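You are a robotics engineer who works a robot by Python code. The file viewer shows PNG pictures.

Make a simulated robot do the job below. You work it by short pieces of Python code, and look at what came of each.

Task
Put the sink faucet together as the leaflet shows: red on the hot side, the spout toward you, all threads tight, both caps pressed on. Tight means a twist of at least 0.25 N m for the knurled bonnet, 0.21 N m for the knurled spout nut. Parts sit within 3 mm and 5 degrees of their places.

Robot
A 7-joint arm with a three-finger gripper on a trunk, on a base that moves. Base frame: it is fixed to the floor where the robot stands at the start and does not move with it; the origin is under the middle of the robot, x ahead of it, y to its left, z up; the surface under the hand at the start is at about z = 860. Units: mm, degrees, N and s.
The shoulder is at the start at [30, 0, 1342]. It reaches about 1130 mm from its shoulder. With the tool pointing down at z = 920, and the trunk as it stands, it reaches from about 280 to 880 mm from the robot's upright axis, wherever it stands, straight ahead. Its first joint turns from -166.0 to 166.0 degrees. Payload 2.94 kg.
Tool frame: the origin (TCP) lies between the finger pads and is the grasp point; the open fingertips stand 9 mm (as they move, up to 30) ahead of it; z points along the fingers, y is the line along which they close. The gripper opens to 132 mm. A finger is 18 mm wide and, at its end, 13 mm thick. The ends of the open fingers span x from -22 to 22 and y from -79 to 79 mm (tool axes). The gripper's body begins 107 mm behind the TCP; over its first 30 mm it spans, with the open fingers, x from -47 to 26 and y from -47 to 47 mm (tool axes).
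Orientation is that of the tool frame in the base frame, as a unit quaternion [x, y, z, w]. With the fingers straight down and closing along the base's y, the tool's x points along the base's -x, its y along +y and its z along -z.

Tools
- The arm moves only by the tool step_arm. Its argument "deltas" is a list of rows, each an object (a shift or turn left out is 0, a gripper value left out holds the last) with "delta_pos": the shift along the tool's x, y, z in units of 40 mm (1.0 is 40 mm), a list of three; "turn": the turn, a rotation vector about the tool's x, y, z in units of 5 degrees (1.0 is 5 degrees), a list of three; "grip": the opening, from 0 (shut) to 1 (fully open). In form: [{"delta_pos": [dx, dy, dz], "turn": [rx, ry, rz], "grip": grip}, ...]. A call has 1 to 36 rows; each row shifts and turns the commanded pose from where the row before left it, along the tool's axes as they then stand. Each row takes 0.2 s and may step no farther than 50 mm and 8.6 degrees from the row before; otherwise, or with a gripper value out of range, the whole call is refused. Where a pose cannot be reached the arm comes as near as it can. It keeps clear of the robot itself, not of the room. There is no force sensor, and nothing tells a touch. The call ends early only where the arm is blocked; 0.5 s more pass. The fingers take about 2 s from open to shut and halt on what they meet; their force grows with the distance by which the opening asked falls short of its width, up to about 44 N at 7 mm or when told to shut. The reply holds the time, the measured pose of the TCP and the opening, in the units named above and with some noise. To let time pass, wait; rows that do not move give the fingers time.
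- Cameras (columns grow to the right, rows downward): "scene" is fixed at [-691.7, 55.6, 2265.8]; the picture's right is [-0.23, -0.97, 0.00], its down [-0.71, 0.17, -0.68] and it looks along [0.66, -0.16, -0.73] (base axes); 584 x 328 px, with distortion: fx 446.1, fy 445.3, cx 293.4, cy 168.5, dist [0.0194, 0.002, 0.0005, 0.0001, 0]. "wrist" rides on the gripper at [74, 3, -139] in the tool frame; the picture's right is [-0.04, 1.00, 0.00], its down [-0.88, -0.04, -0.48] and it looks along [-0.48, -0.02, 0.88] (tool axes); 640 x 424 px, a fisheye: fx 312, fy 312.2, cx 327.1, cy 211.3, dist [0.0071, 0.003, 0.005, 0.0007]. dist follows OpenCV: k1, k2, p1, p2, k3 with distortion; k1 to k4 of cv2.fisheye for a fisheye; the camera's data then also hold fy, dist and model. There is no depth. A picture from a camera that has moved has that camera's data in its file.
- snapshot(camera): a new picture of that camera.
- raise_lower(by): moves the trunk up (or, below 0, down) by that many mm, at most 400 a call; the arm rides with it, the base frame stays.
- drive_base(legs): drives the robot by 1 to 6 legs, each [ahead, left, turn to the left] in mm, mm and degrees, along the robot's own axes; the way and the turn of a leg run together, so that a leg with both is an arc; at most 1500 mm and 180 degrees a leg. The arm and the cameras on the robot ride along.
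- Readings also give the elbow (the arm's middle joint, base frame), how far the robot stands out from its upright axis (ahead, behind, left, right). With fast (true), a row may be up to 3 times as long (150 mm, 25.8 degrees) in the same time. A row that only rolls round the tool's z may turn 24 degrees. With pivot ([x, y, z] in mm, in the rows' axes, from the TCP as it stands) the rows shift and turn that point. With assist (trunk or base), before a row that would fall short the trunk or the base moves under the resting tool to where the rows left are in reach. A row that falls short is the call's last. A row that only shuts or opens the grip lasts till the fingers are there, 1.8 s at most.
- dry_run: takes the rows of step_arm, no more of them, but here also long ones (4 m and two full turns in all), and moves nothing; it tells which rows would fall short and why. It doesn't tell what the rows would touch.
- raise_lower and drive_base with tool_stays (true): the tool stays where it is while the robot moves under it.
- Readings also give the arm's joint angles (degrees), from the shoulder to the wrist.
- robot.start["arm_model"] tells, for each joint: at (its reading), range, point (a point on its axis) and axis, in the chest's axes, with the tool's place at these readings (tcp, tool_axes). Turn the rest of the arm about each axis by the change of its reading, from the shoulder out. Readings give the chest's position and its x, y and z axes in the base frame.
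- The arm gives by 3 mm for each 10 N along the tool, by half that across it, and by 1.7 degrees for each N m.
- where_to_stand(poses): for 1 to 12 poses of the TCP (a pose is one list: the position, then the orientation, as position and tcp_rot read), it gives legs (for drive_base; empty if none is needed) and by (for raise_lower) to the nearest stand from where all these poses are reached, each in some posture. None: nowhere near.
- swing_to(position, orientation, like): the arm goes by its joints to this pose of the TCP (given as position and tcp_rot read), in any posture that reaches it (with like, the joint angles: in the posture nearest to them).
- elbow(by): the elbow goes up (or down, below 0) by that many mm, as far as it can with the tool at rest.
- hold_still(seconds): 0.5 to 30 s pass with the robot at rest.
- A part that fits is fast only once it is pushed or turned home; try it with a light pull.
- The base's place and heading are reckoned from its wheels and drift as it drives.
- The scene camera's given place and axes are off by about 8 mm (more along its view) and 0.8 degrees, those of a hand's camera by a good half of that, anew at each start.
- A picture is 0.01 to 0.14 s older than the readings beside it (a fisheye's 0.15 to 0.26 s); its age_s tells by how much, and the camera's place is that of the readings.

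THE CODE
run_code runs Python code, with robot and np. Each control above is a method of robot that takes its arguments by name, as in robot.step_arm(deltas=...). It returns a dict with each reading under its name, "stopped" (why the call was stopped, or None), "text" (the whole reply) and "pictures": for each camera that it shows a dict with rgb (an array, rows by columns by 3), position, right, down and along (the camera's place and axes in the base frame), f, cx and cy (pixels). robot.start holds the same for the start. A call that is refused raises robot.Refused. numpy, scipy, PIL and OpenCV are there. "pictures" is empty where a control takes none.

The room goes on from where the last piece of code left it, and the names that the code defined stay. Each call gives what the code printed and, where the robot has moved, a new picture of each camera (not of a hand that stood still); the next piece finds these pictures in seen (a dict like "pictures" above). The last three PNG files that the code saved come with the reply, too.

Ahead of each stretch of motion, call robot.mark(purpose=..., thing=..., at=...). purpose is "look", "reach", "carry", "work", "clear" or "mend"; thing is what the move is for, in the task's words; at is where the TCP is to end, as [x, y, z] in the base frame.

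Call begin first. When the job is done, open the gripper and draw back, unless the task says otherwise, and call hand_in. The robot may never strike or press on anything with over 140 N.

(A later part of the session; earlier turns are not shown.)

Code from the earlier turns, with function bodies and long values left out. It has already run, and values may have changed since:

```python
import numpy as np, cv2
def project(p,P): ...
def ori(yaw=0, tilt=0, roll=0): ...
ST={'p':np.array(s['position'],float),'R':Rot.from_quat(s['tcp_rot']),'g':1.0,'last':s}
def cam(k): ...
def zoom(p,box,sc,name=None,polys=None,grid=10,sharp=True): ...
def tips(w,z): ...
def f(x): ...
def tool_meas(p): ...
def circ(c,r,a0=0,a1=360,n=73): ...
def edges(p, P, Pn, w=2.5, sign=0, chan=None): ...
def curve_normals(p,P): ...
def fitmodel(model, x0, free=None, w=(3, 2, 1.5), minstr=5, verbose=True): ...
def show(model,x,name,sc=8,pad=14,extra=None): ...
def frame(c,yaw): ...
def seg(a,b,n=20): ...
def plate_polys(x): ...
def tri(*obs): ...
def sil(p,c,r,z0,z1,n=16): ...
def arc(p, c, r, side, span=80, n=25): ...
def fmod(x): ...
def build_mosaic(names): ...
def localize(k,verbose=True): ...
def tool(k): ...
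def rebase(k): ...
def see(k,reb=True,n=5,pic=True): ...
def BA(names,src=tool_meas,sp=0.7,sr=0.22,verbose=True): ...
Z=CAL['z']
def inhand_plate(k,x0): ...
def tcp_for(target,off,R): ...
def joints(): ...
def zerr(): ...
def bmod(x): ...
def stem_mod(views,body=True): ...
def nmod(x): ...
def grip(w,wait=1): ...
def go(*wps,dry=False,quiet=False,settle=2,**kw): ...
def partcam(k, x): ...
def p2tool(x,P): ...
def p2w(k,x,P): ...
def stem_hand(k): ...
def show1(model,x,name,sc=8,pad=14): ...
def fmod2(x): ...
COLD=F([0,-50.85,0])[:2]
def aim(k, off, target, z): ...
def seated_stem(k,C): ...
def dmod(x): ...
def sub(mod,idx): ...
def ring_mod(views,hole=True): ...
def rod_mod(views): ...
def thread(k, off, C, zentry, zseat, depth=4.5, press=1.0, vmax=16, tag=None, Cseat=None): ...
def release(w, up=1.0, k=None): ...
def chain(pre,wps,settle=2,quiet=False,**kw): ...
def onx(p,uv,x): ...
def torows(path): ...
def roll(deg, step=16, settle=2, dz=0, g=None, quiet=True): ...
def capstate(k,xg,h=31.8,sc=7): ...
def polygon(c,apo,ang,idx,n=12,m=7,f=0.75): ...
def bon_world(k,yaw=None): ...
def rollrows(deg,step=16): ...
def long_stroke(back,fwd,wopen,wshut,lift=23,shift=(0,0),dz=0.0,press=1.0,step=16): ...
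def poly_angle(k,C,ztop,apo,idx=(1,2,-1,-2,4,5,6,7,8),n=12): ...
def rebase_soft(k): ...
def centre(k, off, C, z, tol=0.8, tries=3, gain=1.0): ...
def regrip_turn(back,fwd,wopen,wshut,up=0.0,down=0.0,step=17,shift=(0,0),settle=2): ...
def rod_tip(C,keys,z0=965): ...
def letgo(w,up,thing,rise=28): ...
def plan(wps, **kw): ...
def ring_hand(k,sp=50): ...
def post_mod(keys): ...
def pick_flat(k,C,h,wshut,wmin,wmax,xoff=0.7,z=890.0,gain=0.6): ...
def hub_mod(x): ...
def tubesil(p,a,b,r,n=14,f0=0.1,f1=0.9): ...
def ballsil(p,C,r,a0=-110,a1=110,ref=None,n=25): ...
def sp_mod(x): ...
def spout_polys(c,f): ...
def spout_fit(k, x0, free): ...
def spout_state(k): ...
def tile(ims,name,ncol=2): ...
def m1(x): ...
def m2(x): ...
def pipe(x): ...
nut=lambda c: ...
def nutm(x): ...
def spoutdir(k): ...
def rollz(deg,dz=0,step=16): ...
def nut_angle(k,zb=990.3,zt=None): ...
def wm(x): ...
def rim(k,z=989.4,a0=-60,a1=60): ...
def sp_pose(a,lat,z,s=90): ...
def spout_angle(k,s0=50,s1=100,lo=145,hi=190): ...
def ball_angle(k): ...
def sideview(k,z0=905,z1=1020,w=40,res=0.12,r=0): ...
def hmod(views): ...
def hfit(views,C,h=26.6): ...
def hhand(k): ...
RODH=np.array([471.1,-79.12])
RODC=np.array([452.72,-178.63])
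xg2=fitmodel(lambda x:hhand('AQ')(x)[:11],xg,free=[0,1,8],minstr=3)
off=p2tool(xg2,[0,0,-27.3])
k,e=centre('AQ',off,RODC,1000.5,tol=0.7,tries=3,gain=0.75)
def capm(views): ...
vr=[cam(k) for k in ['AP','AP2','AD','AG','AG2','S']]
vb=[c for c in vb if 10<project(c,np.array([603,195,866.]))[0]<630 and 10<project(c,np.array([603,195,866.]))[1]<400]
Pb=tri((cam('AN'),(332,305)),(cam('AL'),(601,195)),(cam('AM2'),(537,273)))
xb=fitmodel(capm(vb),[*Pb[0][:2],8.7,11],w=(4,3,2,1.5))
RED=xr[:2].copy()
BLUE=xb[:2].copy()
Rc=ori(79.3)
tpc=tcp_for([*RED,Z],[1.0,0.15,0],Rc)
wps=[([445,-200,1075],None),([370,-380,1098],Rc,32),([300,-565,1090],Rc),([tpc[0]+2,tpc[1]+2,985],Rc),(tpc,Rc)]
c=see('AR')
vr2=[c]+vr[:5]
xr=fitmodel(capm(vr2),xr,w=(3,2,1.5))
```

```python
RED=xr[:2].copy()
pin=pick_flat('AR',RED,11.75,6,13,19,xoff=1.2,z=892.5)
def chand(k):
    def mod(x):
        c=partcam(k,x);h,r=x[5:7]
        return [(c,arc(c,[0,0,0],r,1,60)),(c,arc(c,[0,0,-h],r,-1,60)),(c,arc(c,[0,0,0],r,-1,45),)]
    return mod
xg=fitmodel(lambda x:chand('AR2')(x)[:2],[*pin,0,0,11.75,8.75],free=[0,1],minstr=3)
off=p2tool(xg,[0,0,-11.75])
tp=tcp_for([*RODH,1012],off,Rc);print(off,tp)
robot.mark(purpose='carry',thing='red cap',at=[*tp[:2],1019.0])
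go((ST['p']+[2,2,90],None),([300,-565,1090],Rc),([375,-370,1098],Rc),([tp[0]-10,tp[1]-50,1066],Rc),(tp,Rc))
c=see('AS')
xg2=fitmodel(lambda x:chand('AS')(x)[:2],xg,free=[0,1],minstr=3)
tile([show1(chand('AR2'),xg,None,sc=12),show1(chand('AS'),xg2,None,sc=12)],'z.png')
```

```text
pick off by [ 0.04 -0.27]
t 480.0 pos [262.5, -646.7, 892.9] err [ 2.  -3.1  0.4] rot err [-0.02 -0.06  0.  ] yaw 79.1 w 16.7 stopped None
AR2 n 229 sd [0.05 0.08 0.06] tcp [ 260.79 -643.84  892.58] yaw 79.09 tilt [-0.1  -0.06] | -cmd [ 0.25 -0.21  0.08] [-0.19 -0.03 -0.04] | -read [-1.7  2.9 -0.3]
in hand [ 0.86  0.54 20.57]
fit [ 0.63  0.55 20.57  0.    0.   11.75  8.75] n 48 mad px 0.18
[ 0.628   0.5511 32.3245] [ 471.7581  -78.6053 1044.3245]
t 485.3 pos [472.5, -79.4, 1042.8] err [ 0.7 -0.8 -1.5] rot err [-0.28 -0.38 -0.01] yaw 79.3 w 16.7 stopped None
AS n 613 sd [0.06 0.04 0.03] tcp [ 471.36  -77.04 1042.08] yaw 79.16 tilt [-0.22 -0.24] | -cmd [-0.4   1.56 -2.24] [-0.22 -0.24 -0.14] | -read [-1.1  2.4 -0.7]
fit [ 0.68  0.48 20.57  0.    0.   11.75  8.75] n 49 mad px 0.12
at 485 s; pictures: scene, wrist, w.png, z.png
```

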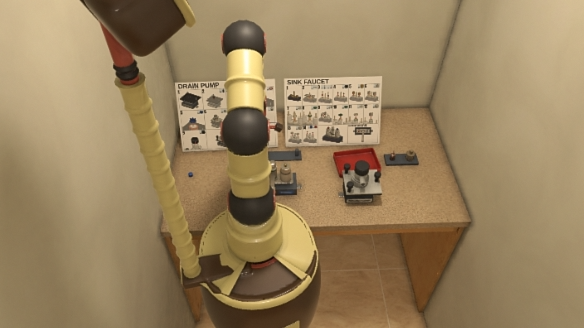

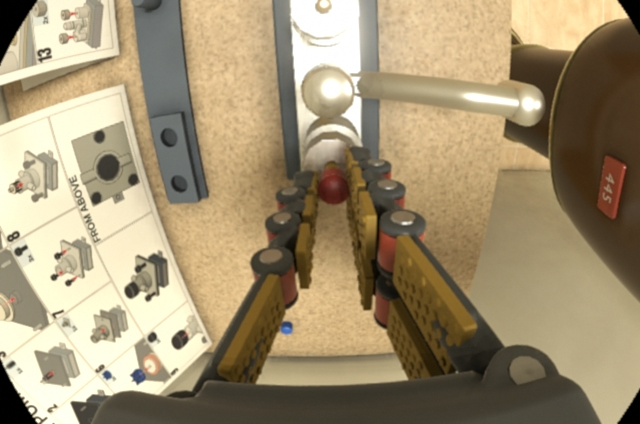

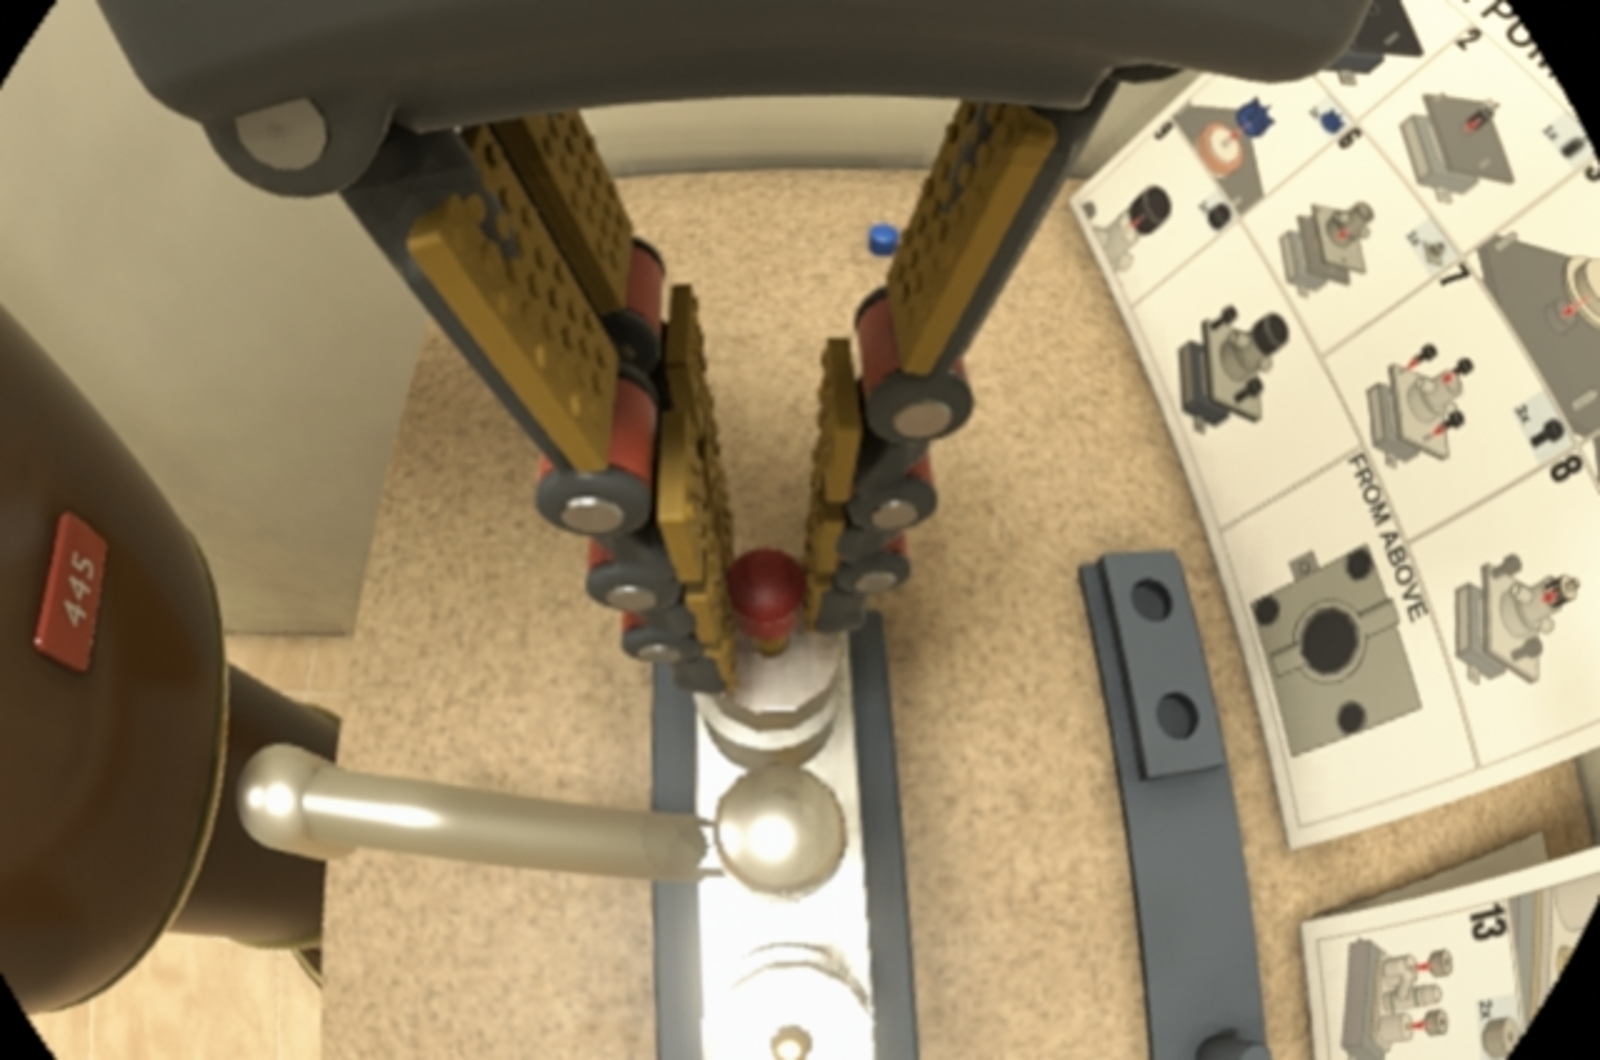

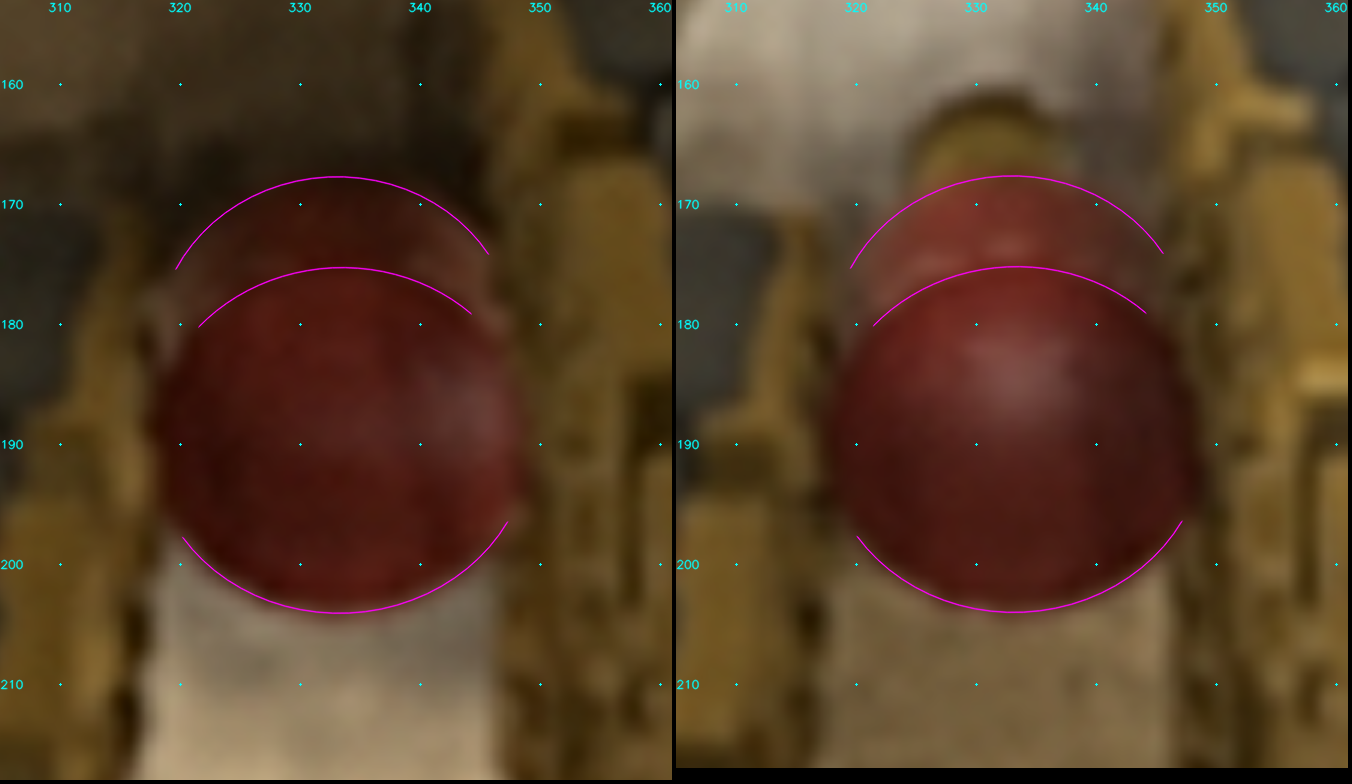

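```python
spout_angle('AS',35,100)
c=cam('AS')
xh=fitmodel(lambda x:[(c,arc(c,[x[0],x[1],987.1],4.3,-1,60))]+[(c,P) for P in polygon([x[0],x[1],987.1],19.4,x[2],[0,1,-1],n=12)],[*RODH,259.3],minstr=3)
off=p2tool(xg2,[0,0,-11.75])
k,e=centre('AS',off,RODH,1000.3,tol=0.6,tries=3,gain=0.75)
if e<0.7:
    go((aim(k,off,RODH,991.5+off[2]),None),vmax=6,quiet=True)
    c=see('AS3',pic=False,reb=False,n=4);aim('AS3',off,RODH,0)
    fitmodel(lambda x:chand('AS3')(x)[:2],xg2,free=[0,1],minstr=3)
    tile([zoom(cam(k),(300,130,365,215),10,grid=0),zoom(c,(300,130,365,215),10,grid=0)],'z.png')
```

```text
AS spout [(23.8, 167.38), (23.8, 167.38), (23.8, 167.38)]
fit [471.41 -79.02 273.12] n 42 mad px 0.14
off by [-0.2   1.38] point z 1009.8
AS+ n 616 sd [0.06 0.04 0.03] tcp [ 471.49  -79.08 1032.73] yaw 79.16 tilt [-0.22 -0.25] | -cmd [-0.02 -1.01  0.1 ] [ 0.01 -0.01 -0.01] | -read [-0.8  2.2 -0.1]
off by [-0.07 -0.66] point z 1000.4
AS++ n 616 sd [0.05 0.04 0.03] tcp [ 471.17  -78.95 1032.93] yaw 79.16 tilt [-0.22 -0.25] | -cmd [-0.39 -1.37  0.71] [ 0. -0. -0.] | -read [-1.4  2.4  0.2]
off by [-0.39 -0.53] point z 1000.6
AS+++ n 617 sd [0.06 0.04 0.03] tcp [ 472.54  -78.68 1031.37] yaw 79.17 tilt [-0.22 -0.24] | -cmd [ 0.68 -1.49  0.05] [0. 0. 0.] | -read [-2.   1.2  0.8]
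left 1.00
at 488 s; pictures: scene, wrist
```

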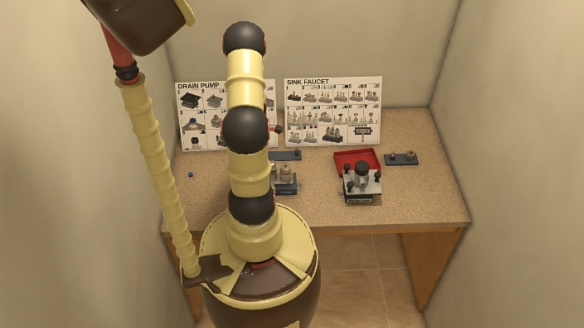

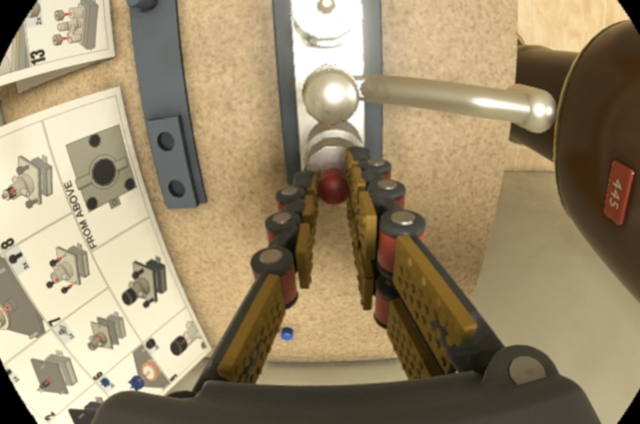

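```python
RH2=np.array([471.3,-79.05])
q=aim(k,off,RH2,991.5+off[2]);q[:2]=ST['p'][:2]+0.7*(q[:2]-ST['p'][:2])
go((q,None),vmax=5,quiet=True)
c=see('AS3',pic=False,reb=False,n=4);aim('AS3',off,RH2,0)
fitmodel(lambda x:chand('AS3')(x)[:2],xg2,free=[0,1],minstr=3)
tile([zoom(cam(k),(300,130,365,215),10,grid=0),zoom(c,(300,130,365,215),10,grid=0)],'z.png')
```

```text
off by [ 0.77 -0.32] point z 999.0
AS3 n 617 sd [0.05 0.03 0.03] tcp [ 471.4   -78.66 1023.49] yaw 79.16 tilt [-0.18 -0.37] | -cmd [ 0.08 -1.7  -0.28] [ 0.04 -0.13 -0.01] | -read [-2.3  2.5  0.2]
off by [-0.29 -0.29] point z 991.2
fit [ 0.69  0.54 20.57  0.    0.   11.75  8.75] n 48 mad px 0.09
at 489 s; pictures: scene, wrist, z.png
```

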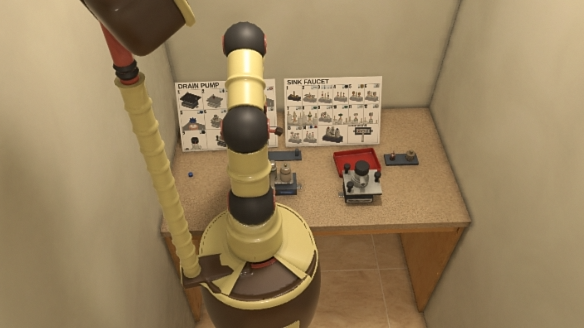

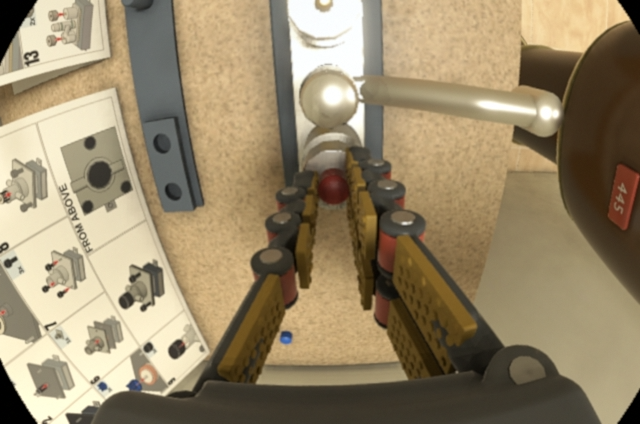

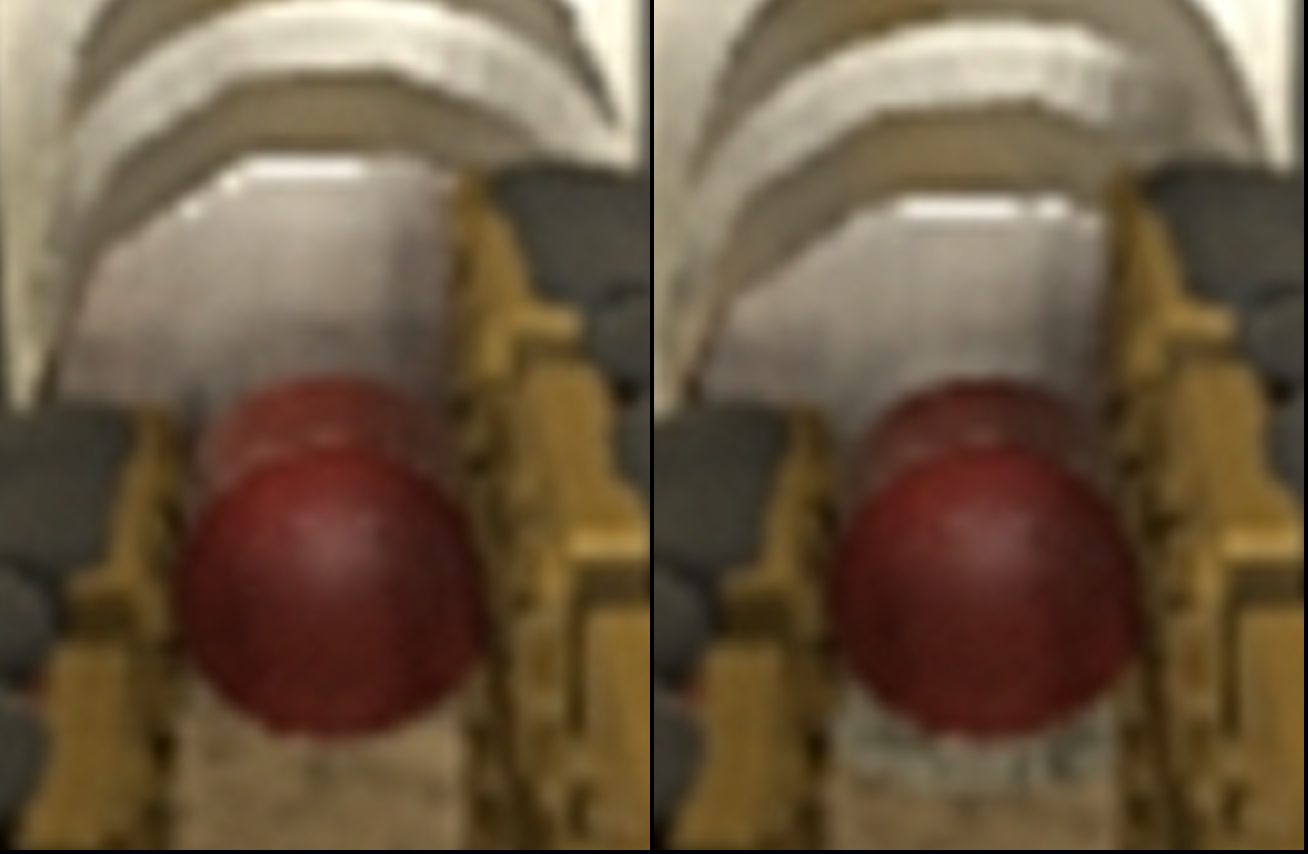

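```python
robot.mark(purpose='work',thing='red cap',at=list(ST['p']+[0,0,-4.5]))
go((ST['p']+[0,0,-7.5],None),vmax=4,quiet=True)
c=see('AS4',pic=False,reb=False,n=4);aim('AS4',off,RH2,0)
fitmodel(lambda x:chand('AS4')(x)[:2],xg2,free=[1,2],minstr=3)
tile([zoom(cam('AS3'),(300,130,365,215),10,grid=0),zoom(c,(300,130,365,215),10,grid=0)],'z.png')
```

```text
AS4 n 614 sd [0.05 0.03 0.03] tcp [ 471.85  -78.41 1020.06] yaw 79.16 tilt [-0.2  -0.42] | -cmd [ 0.53 -1.45  3.79] [ 0.03 -0.18 -0.  ] | -read [-1.2  1.1  0.7]
off by [ 0.19 -0.05] point z 987.7
fit [ 0.68  0.55 20.64  0.    0.   11.75  8.75] n 49 mad px 0.10
at 490 s; pictures: scene, wrist, z.png
```

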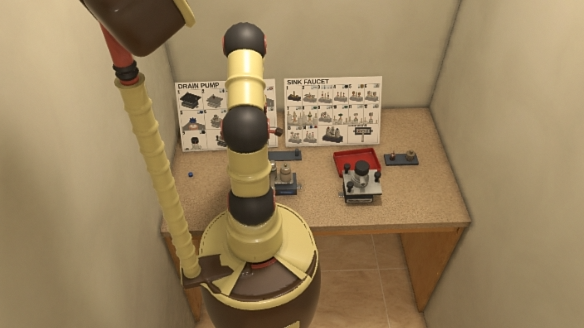

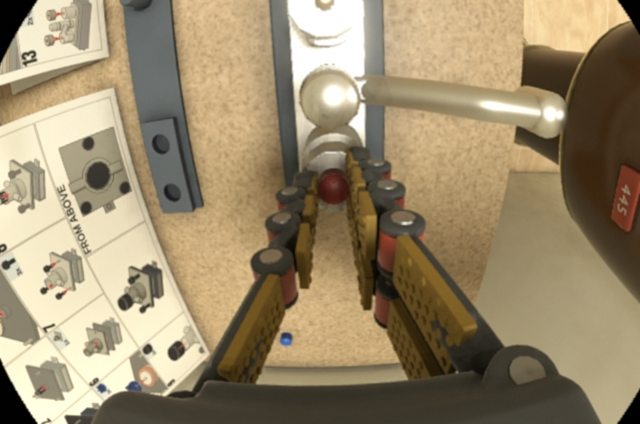

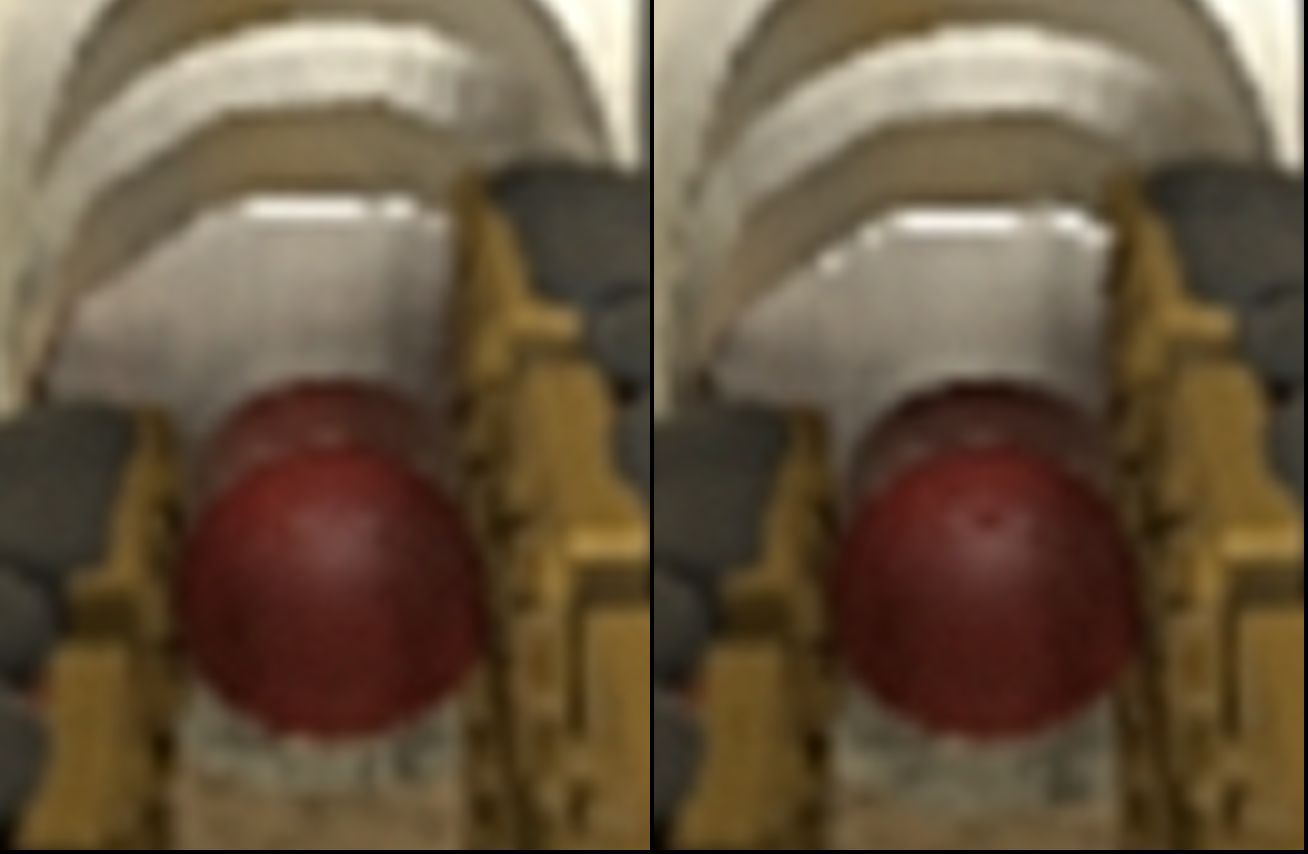

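```python
go((ST['p']+[0,0,-5.5],None),vmax=4,quiet=True)
c=see('AS5',pic=False,reb=False,n=4);aim('AS5',off,RH2,0)
x5=fitmodel(lambda x:chand('AS5')(x)[:2],xg2,free=[1,2],minstr=3);print(p2w('AS5',x5,[0,0,-11.75]))
tile([zoom(cam('AS4'),(300,130,365,215),10,grid=0),zoom(c,(300,130,365,215),10,grid=0)],'z.png')
```

```text
AS5 n 613 sd [0.05 0.03 0.03] tcp [ 471.92  -78.4  1020.01] yaw 79.15 tilt [-0.23 -0.45] | -cmd [ 0.61 -1.44  9.24] [-0.   -0.21 -0.02] | -read [-1.3  1.1  0.7]
off by [ 0.28 -0.05] point z 987.7
fit [ 0.68  0.54 20.65  0.    0.   11.75  8.75] n 47 mad px 0.10
[471.5264 -79.0919 987.6025]
at 491 s; pictures: scene, wrist, z.png
```

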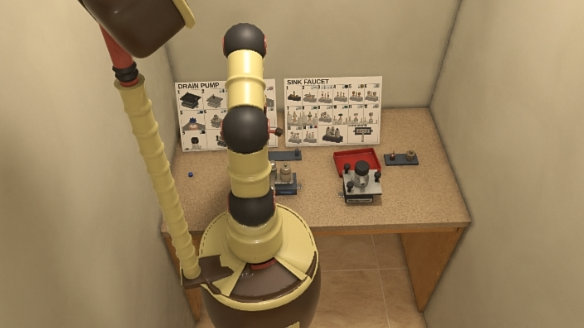

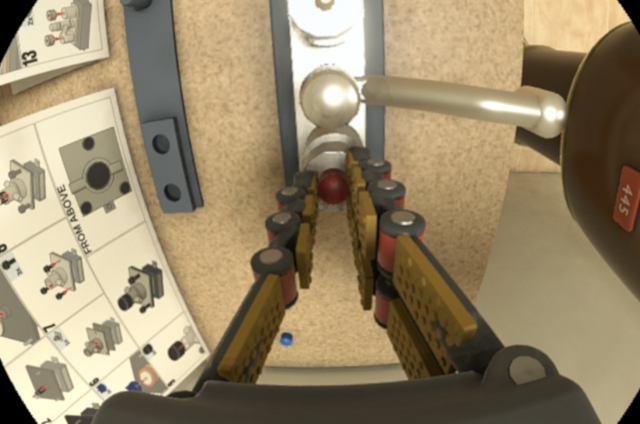

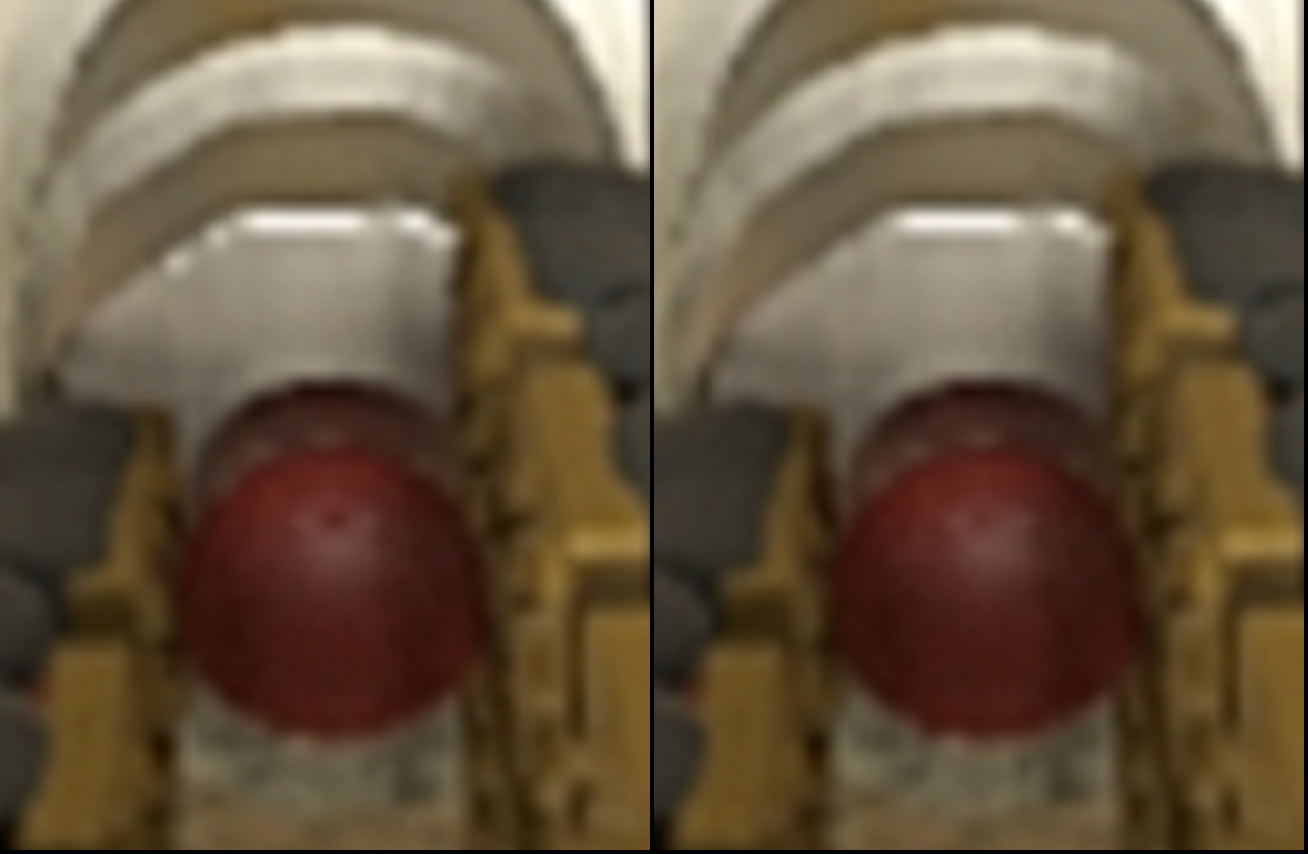

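```python
go((ST['p']+[0,0,9.5+1.6],None),vmax=6,quiet=True)
c=see('AS6',pic=False,reb=False,n=4)
x6=fitmodel(lambda x:chand('AS6')(x)[:2],xg2,free=[1,2],minstr=3);print(p2w('AS6',x6,[0,0,-11.75]))
tile([zoom(cam('AS5'),(300,130,365,215),10,grid=0),zoom(c,(300,130,365,215),10,grid=0)],'z.png')
```

```text
AS6 n 614 sd [0.05 0.03 0.03] tcp [ 471.87  -78.41 1020.02] yaw 79.14 tilt [-0.2  -0.48] | -cmd [ 0.55 -1.45 -1.85] [ 0.02 -0.23 -0.02] | -read [-1.2  1.1  0.7]
fit [ 0.68  0.57 20.63  0.    0.   11.75  8.75] n 49 mad px 0.10
[471.4502 -79.0823 987.6434]
at 492 s; pictures: scene, wrist, z.png
```

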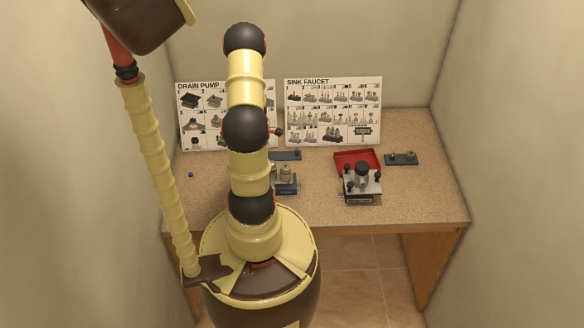

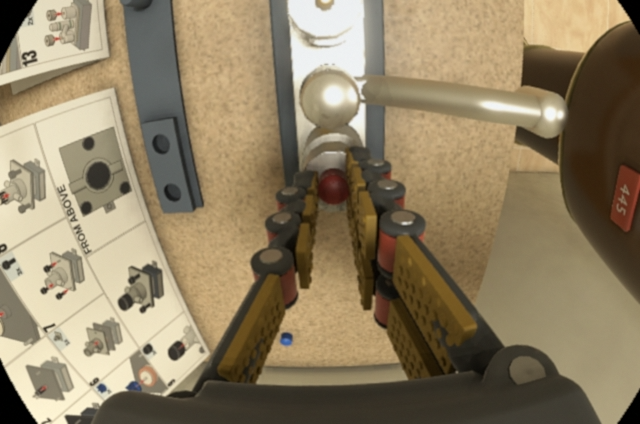

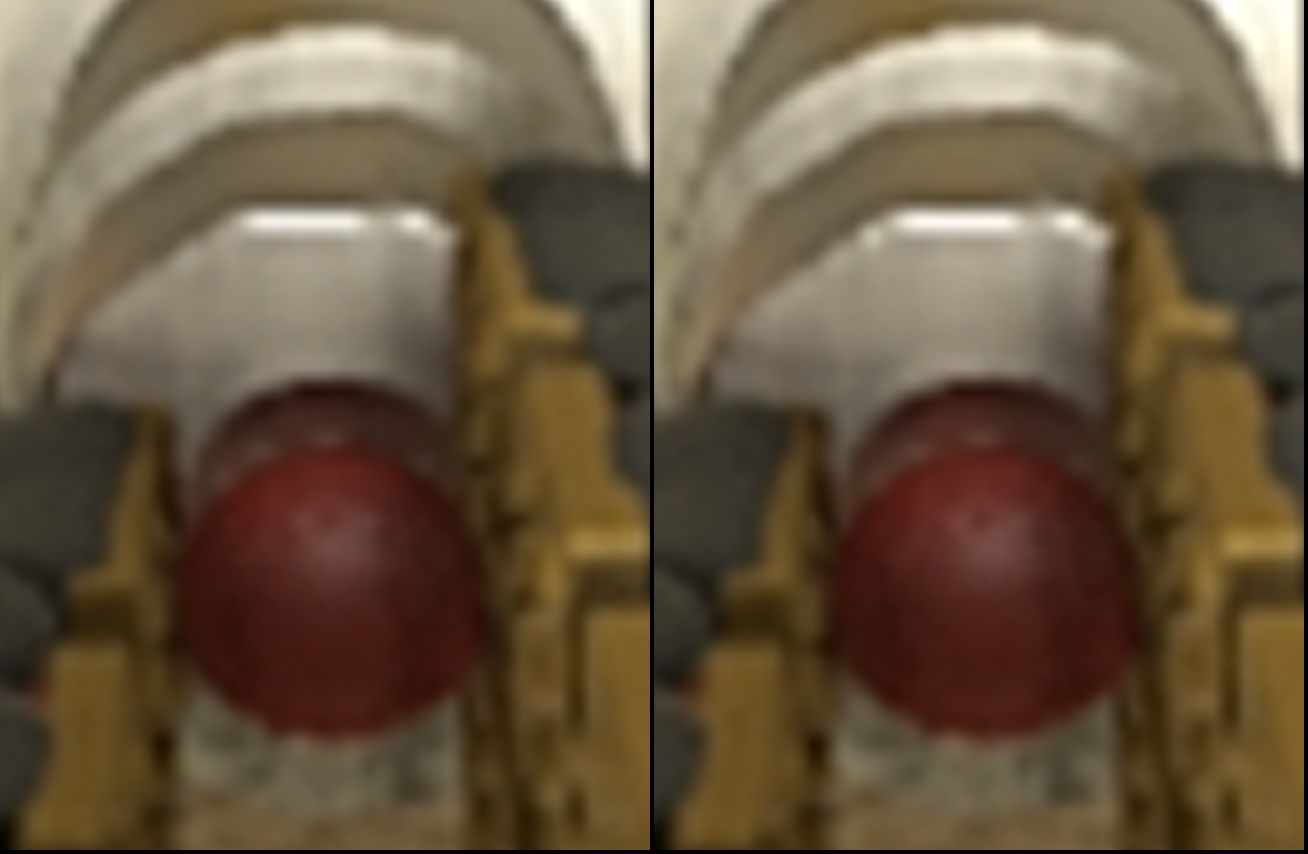

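```python
tpc=tcp_for([*BLUE,Z],[1.0,0.15,0],Rc);tpc[2]=912
letgo(32,0,'red cap',rise=24)
see('AS7',pic=False,reb=False,n=3)
robot.mark(purpose='reach',thing='blue cap',at=[*tpc[:2],892.5])
wps=[([490,-30,1055],Rc),([590,175,990],Rc),(tpc,Rc)]
go(*wps)
c=see('AT');print(ST['last']['stands out'])
vb2=[c]+vb[:3]
xb=fitmodel(capm(vb2),xb,w=(3,2,1.5));show(capm(vb2),xb,'z.png',sc=9,pad=6)
```

```text
AS7 n 609 sd [0.06 0.04 0.03] tcp [ 471.27  -78.4  1045.61] yaw 79.14 tilt [-0.12 -0.12] | -cmd [-0.05 -1.44 -0.26] [ 0.1   0.12 -0.02] | -read [-1.2  1.8 -0.6]
t 497.1 pos [603.2, 195.6, 912.8] err [-0.3 -1.5  0.8] rot err [-0.25 -0.06  0.31] yaw 79.6 w 31.3 stopped None
AT n 304 sd [0.04 0.05 0.03] tcp [602.48 196.55 911.77] yaw 79.50 tilt [-0.28  0.11] | -cmd [-1.06 -0.54 -0.23] [-0.28  0.11  0.2 ] | -read [-0.7  0.9 -1. ]
[666.0, 270.0, 271.0, 270.0]
fit [603.17 196.11   8.78  11.75] n 238 mad px 0.12
at 497 s; pictures: scene, wrist, w.png, z.png
```

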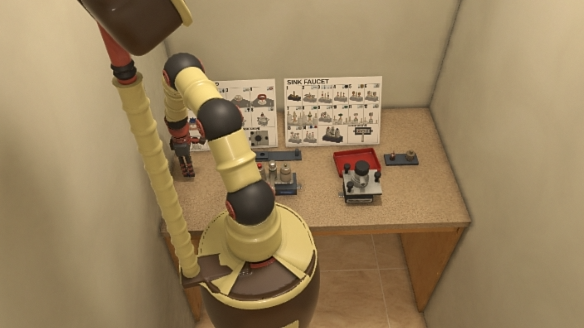

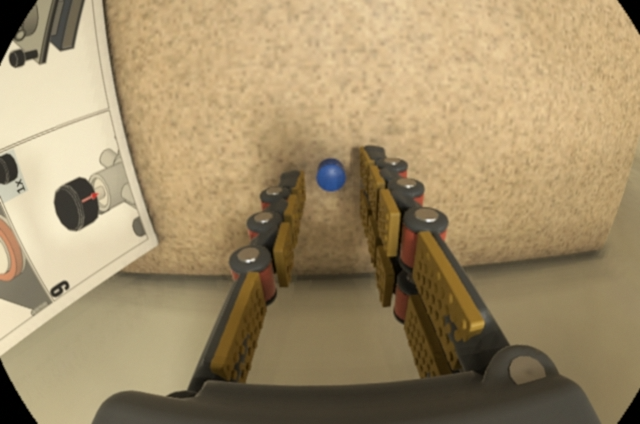

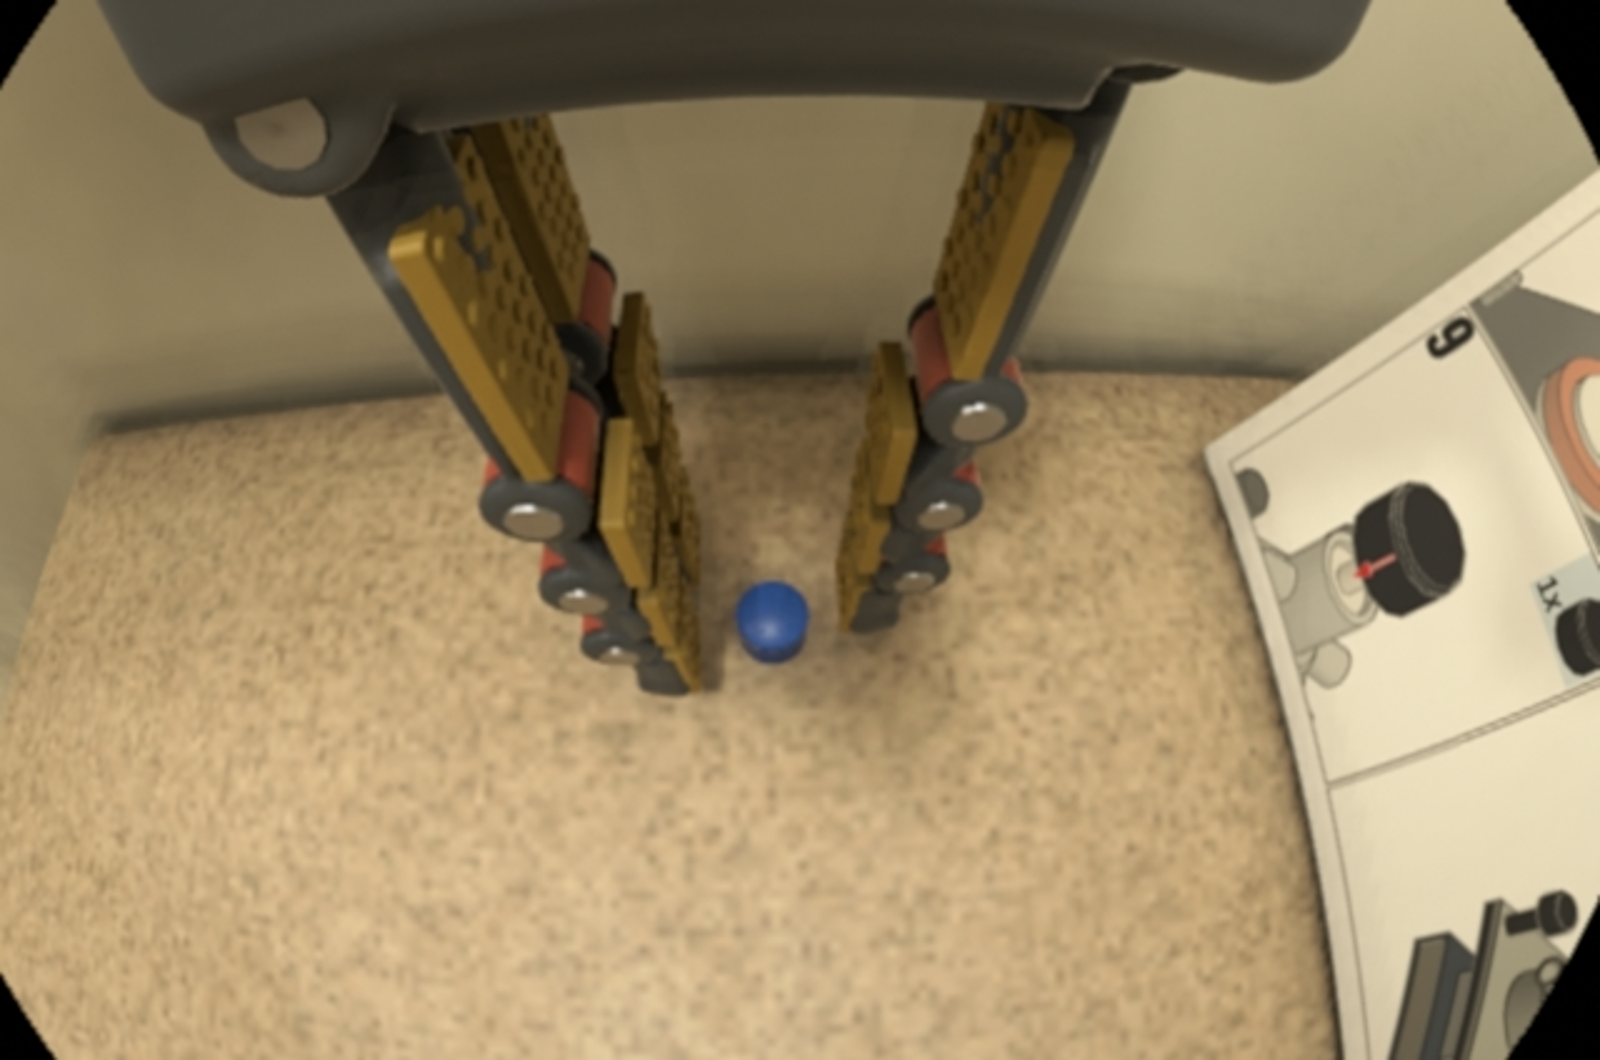

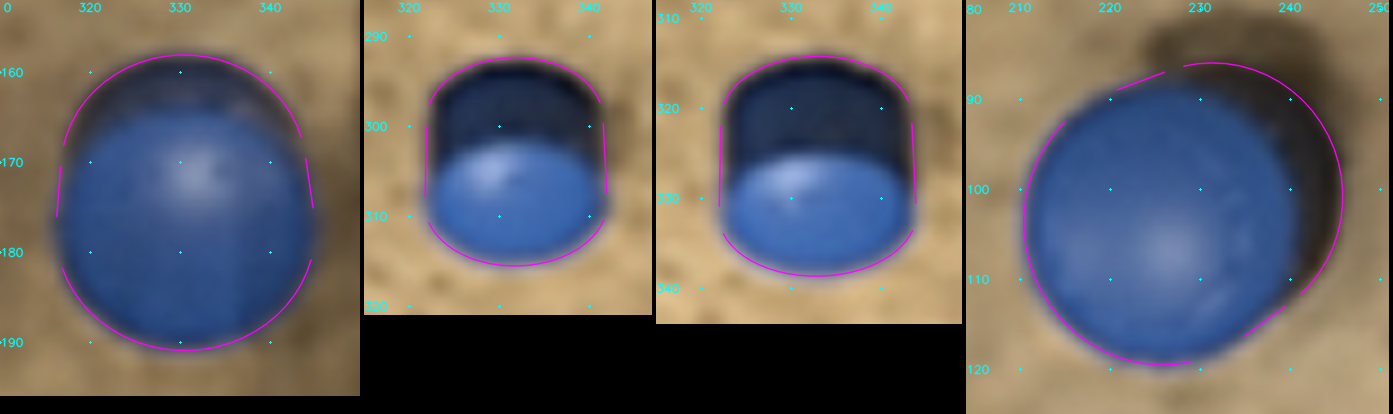

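```python
BLUE=xb[:2].copy()
pin=pick_flat('AT',BLUE,11.75,6,13,19,xoff=0.8,z=892.5)
xg=fitmodel(lambda x:chand('AT2')(x)[:2],[*pin,0,0,11.75,8.75],free=[0,1],minstr=3)
off=p2tool(xg,[0,0,-11.75])
tp=tcp_for([*RODC,1010],off,Rc);print(off,tp)
robot.mark(purpose='carry',thing='blue cap',at=[*tp[:2],1020.0])
go((ST['p']+[-5,-10,80],None),([520,-10,1066],Rc),([tp[0]+4,tp[1]+8,1070],Rc),(tp,Rc))
c=see('AU')
xg2=fitmodel(lambda x:chand('AU')(x)[:2],xg,free=[0,1],minstr=3)
off=p2tool(xg2,[0,0,-11.75]);aim('AU',off,RODC,0)
xh=fitmodel(lambda x:[(c,arc(c,[x[0],x[1],987.1],4.3,-1,60))]+[(c,P) for P in polygon([x[0],x[1],987.1],19.4,x[2],[0,1,-1],n=12)],[*RODC,259.3],minstr=3)
tile([show1(chand('AT2'),xg,None,sc=12),show1(chand('AU'),xg2,None,sc=12)],'z.png')
```

```text
pick off by [-1.08 -0.45]
t 499.8 pos [605.2, 195.4, 891.2] err [ 2.1 -1.4 -1.3] rot err [-0.13 -0.16  0.11] yaw 79.6 w 16.7 stopped None
AT2 n 312 sd [0.04 0.05 0.03] tcp [603.31 196.45 892.62] yaw 79.50 tilt [-0.23  0.03] | -cmd [ 0.18 -0.37  0.12] [ 0.05 -0.09 -0.01] | -read [-1.9  1.   1.4]
in hand [ 0.28  0.08 20.62]
fit [ 0.14  0.55 20.62  0.    0.   11.75  8.75] n 49 mad px 0.26
[ 0.1381  0.5495 32.3659] [ 453.2856 -178.5964 1042.3659]
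t 503.8 pos [455.6, -181.5, 1041.9] err [ 2.3 -2.9 -0.5] rot err [ 0.23 -0.1  -0.01] yaw 79.3 w 16.7 stopped None
AU n 630 sd [0.07 0.04 0.03] tcp [ 453.3  -180.9  1041.54] yaw 79.13 tilt [ 0.16 -0.09] | -cmd [ 0.02 -2.3  -0.83] [ 0.16 -0.09 -0.17] | -read [-2.3  0.6 -0.4]
fit [ 0.28  0.49 20.62  0.    0.   11.75  8.75] n 42 mad px 0.14
off by [ 0.1  -2.36] point z 1009.2
fit [ 452.62 -179.12  254.87] n 45 mad px 0.21
at 504 s; pictures: scene, wrist, w.png, z.png
```

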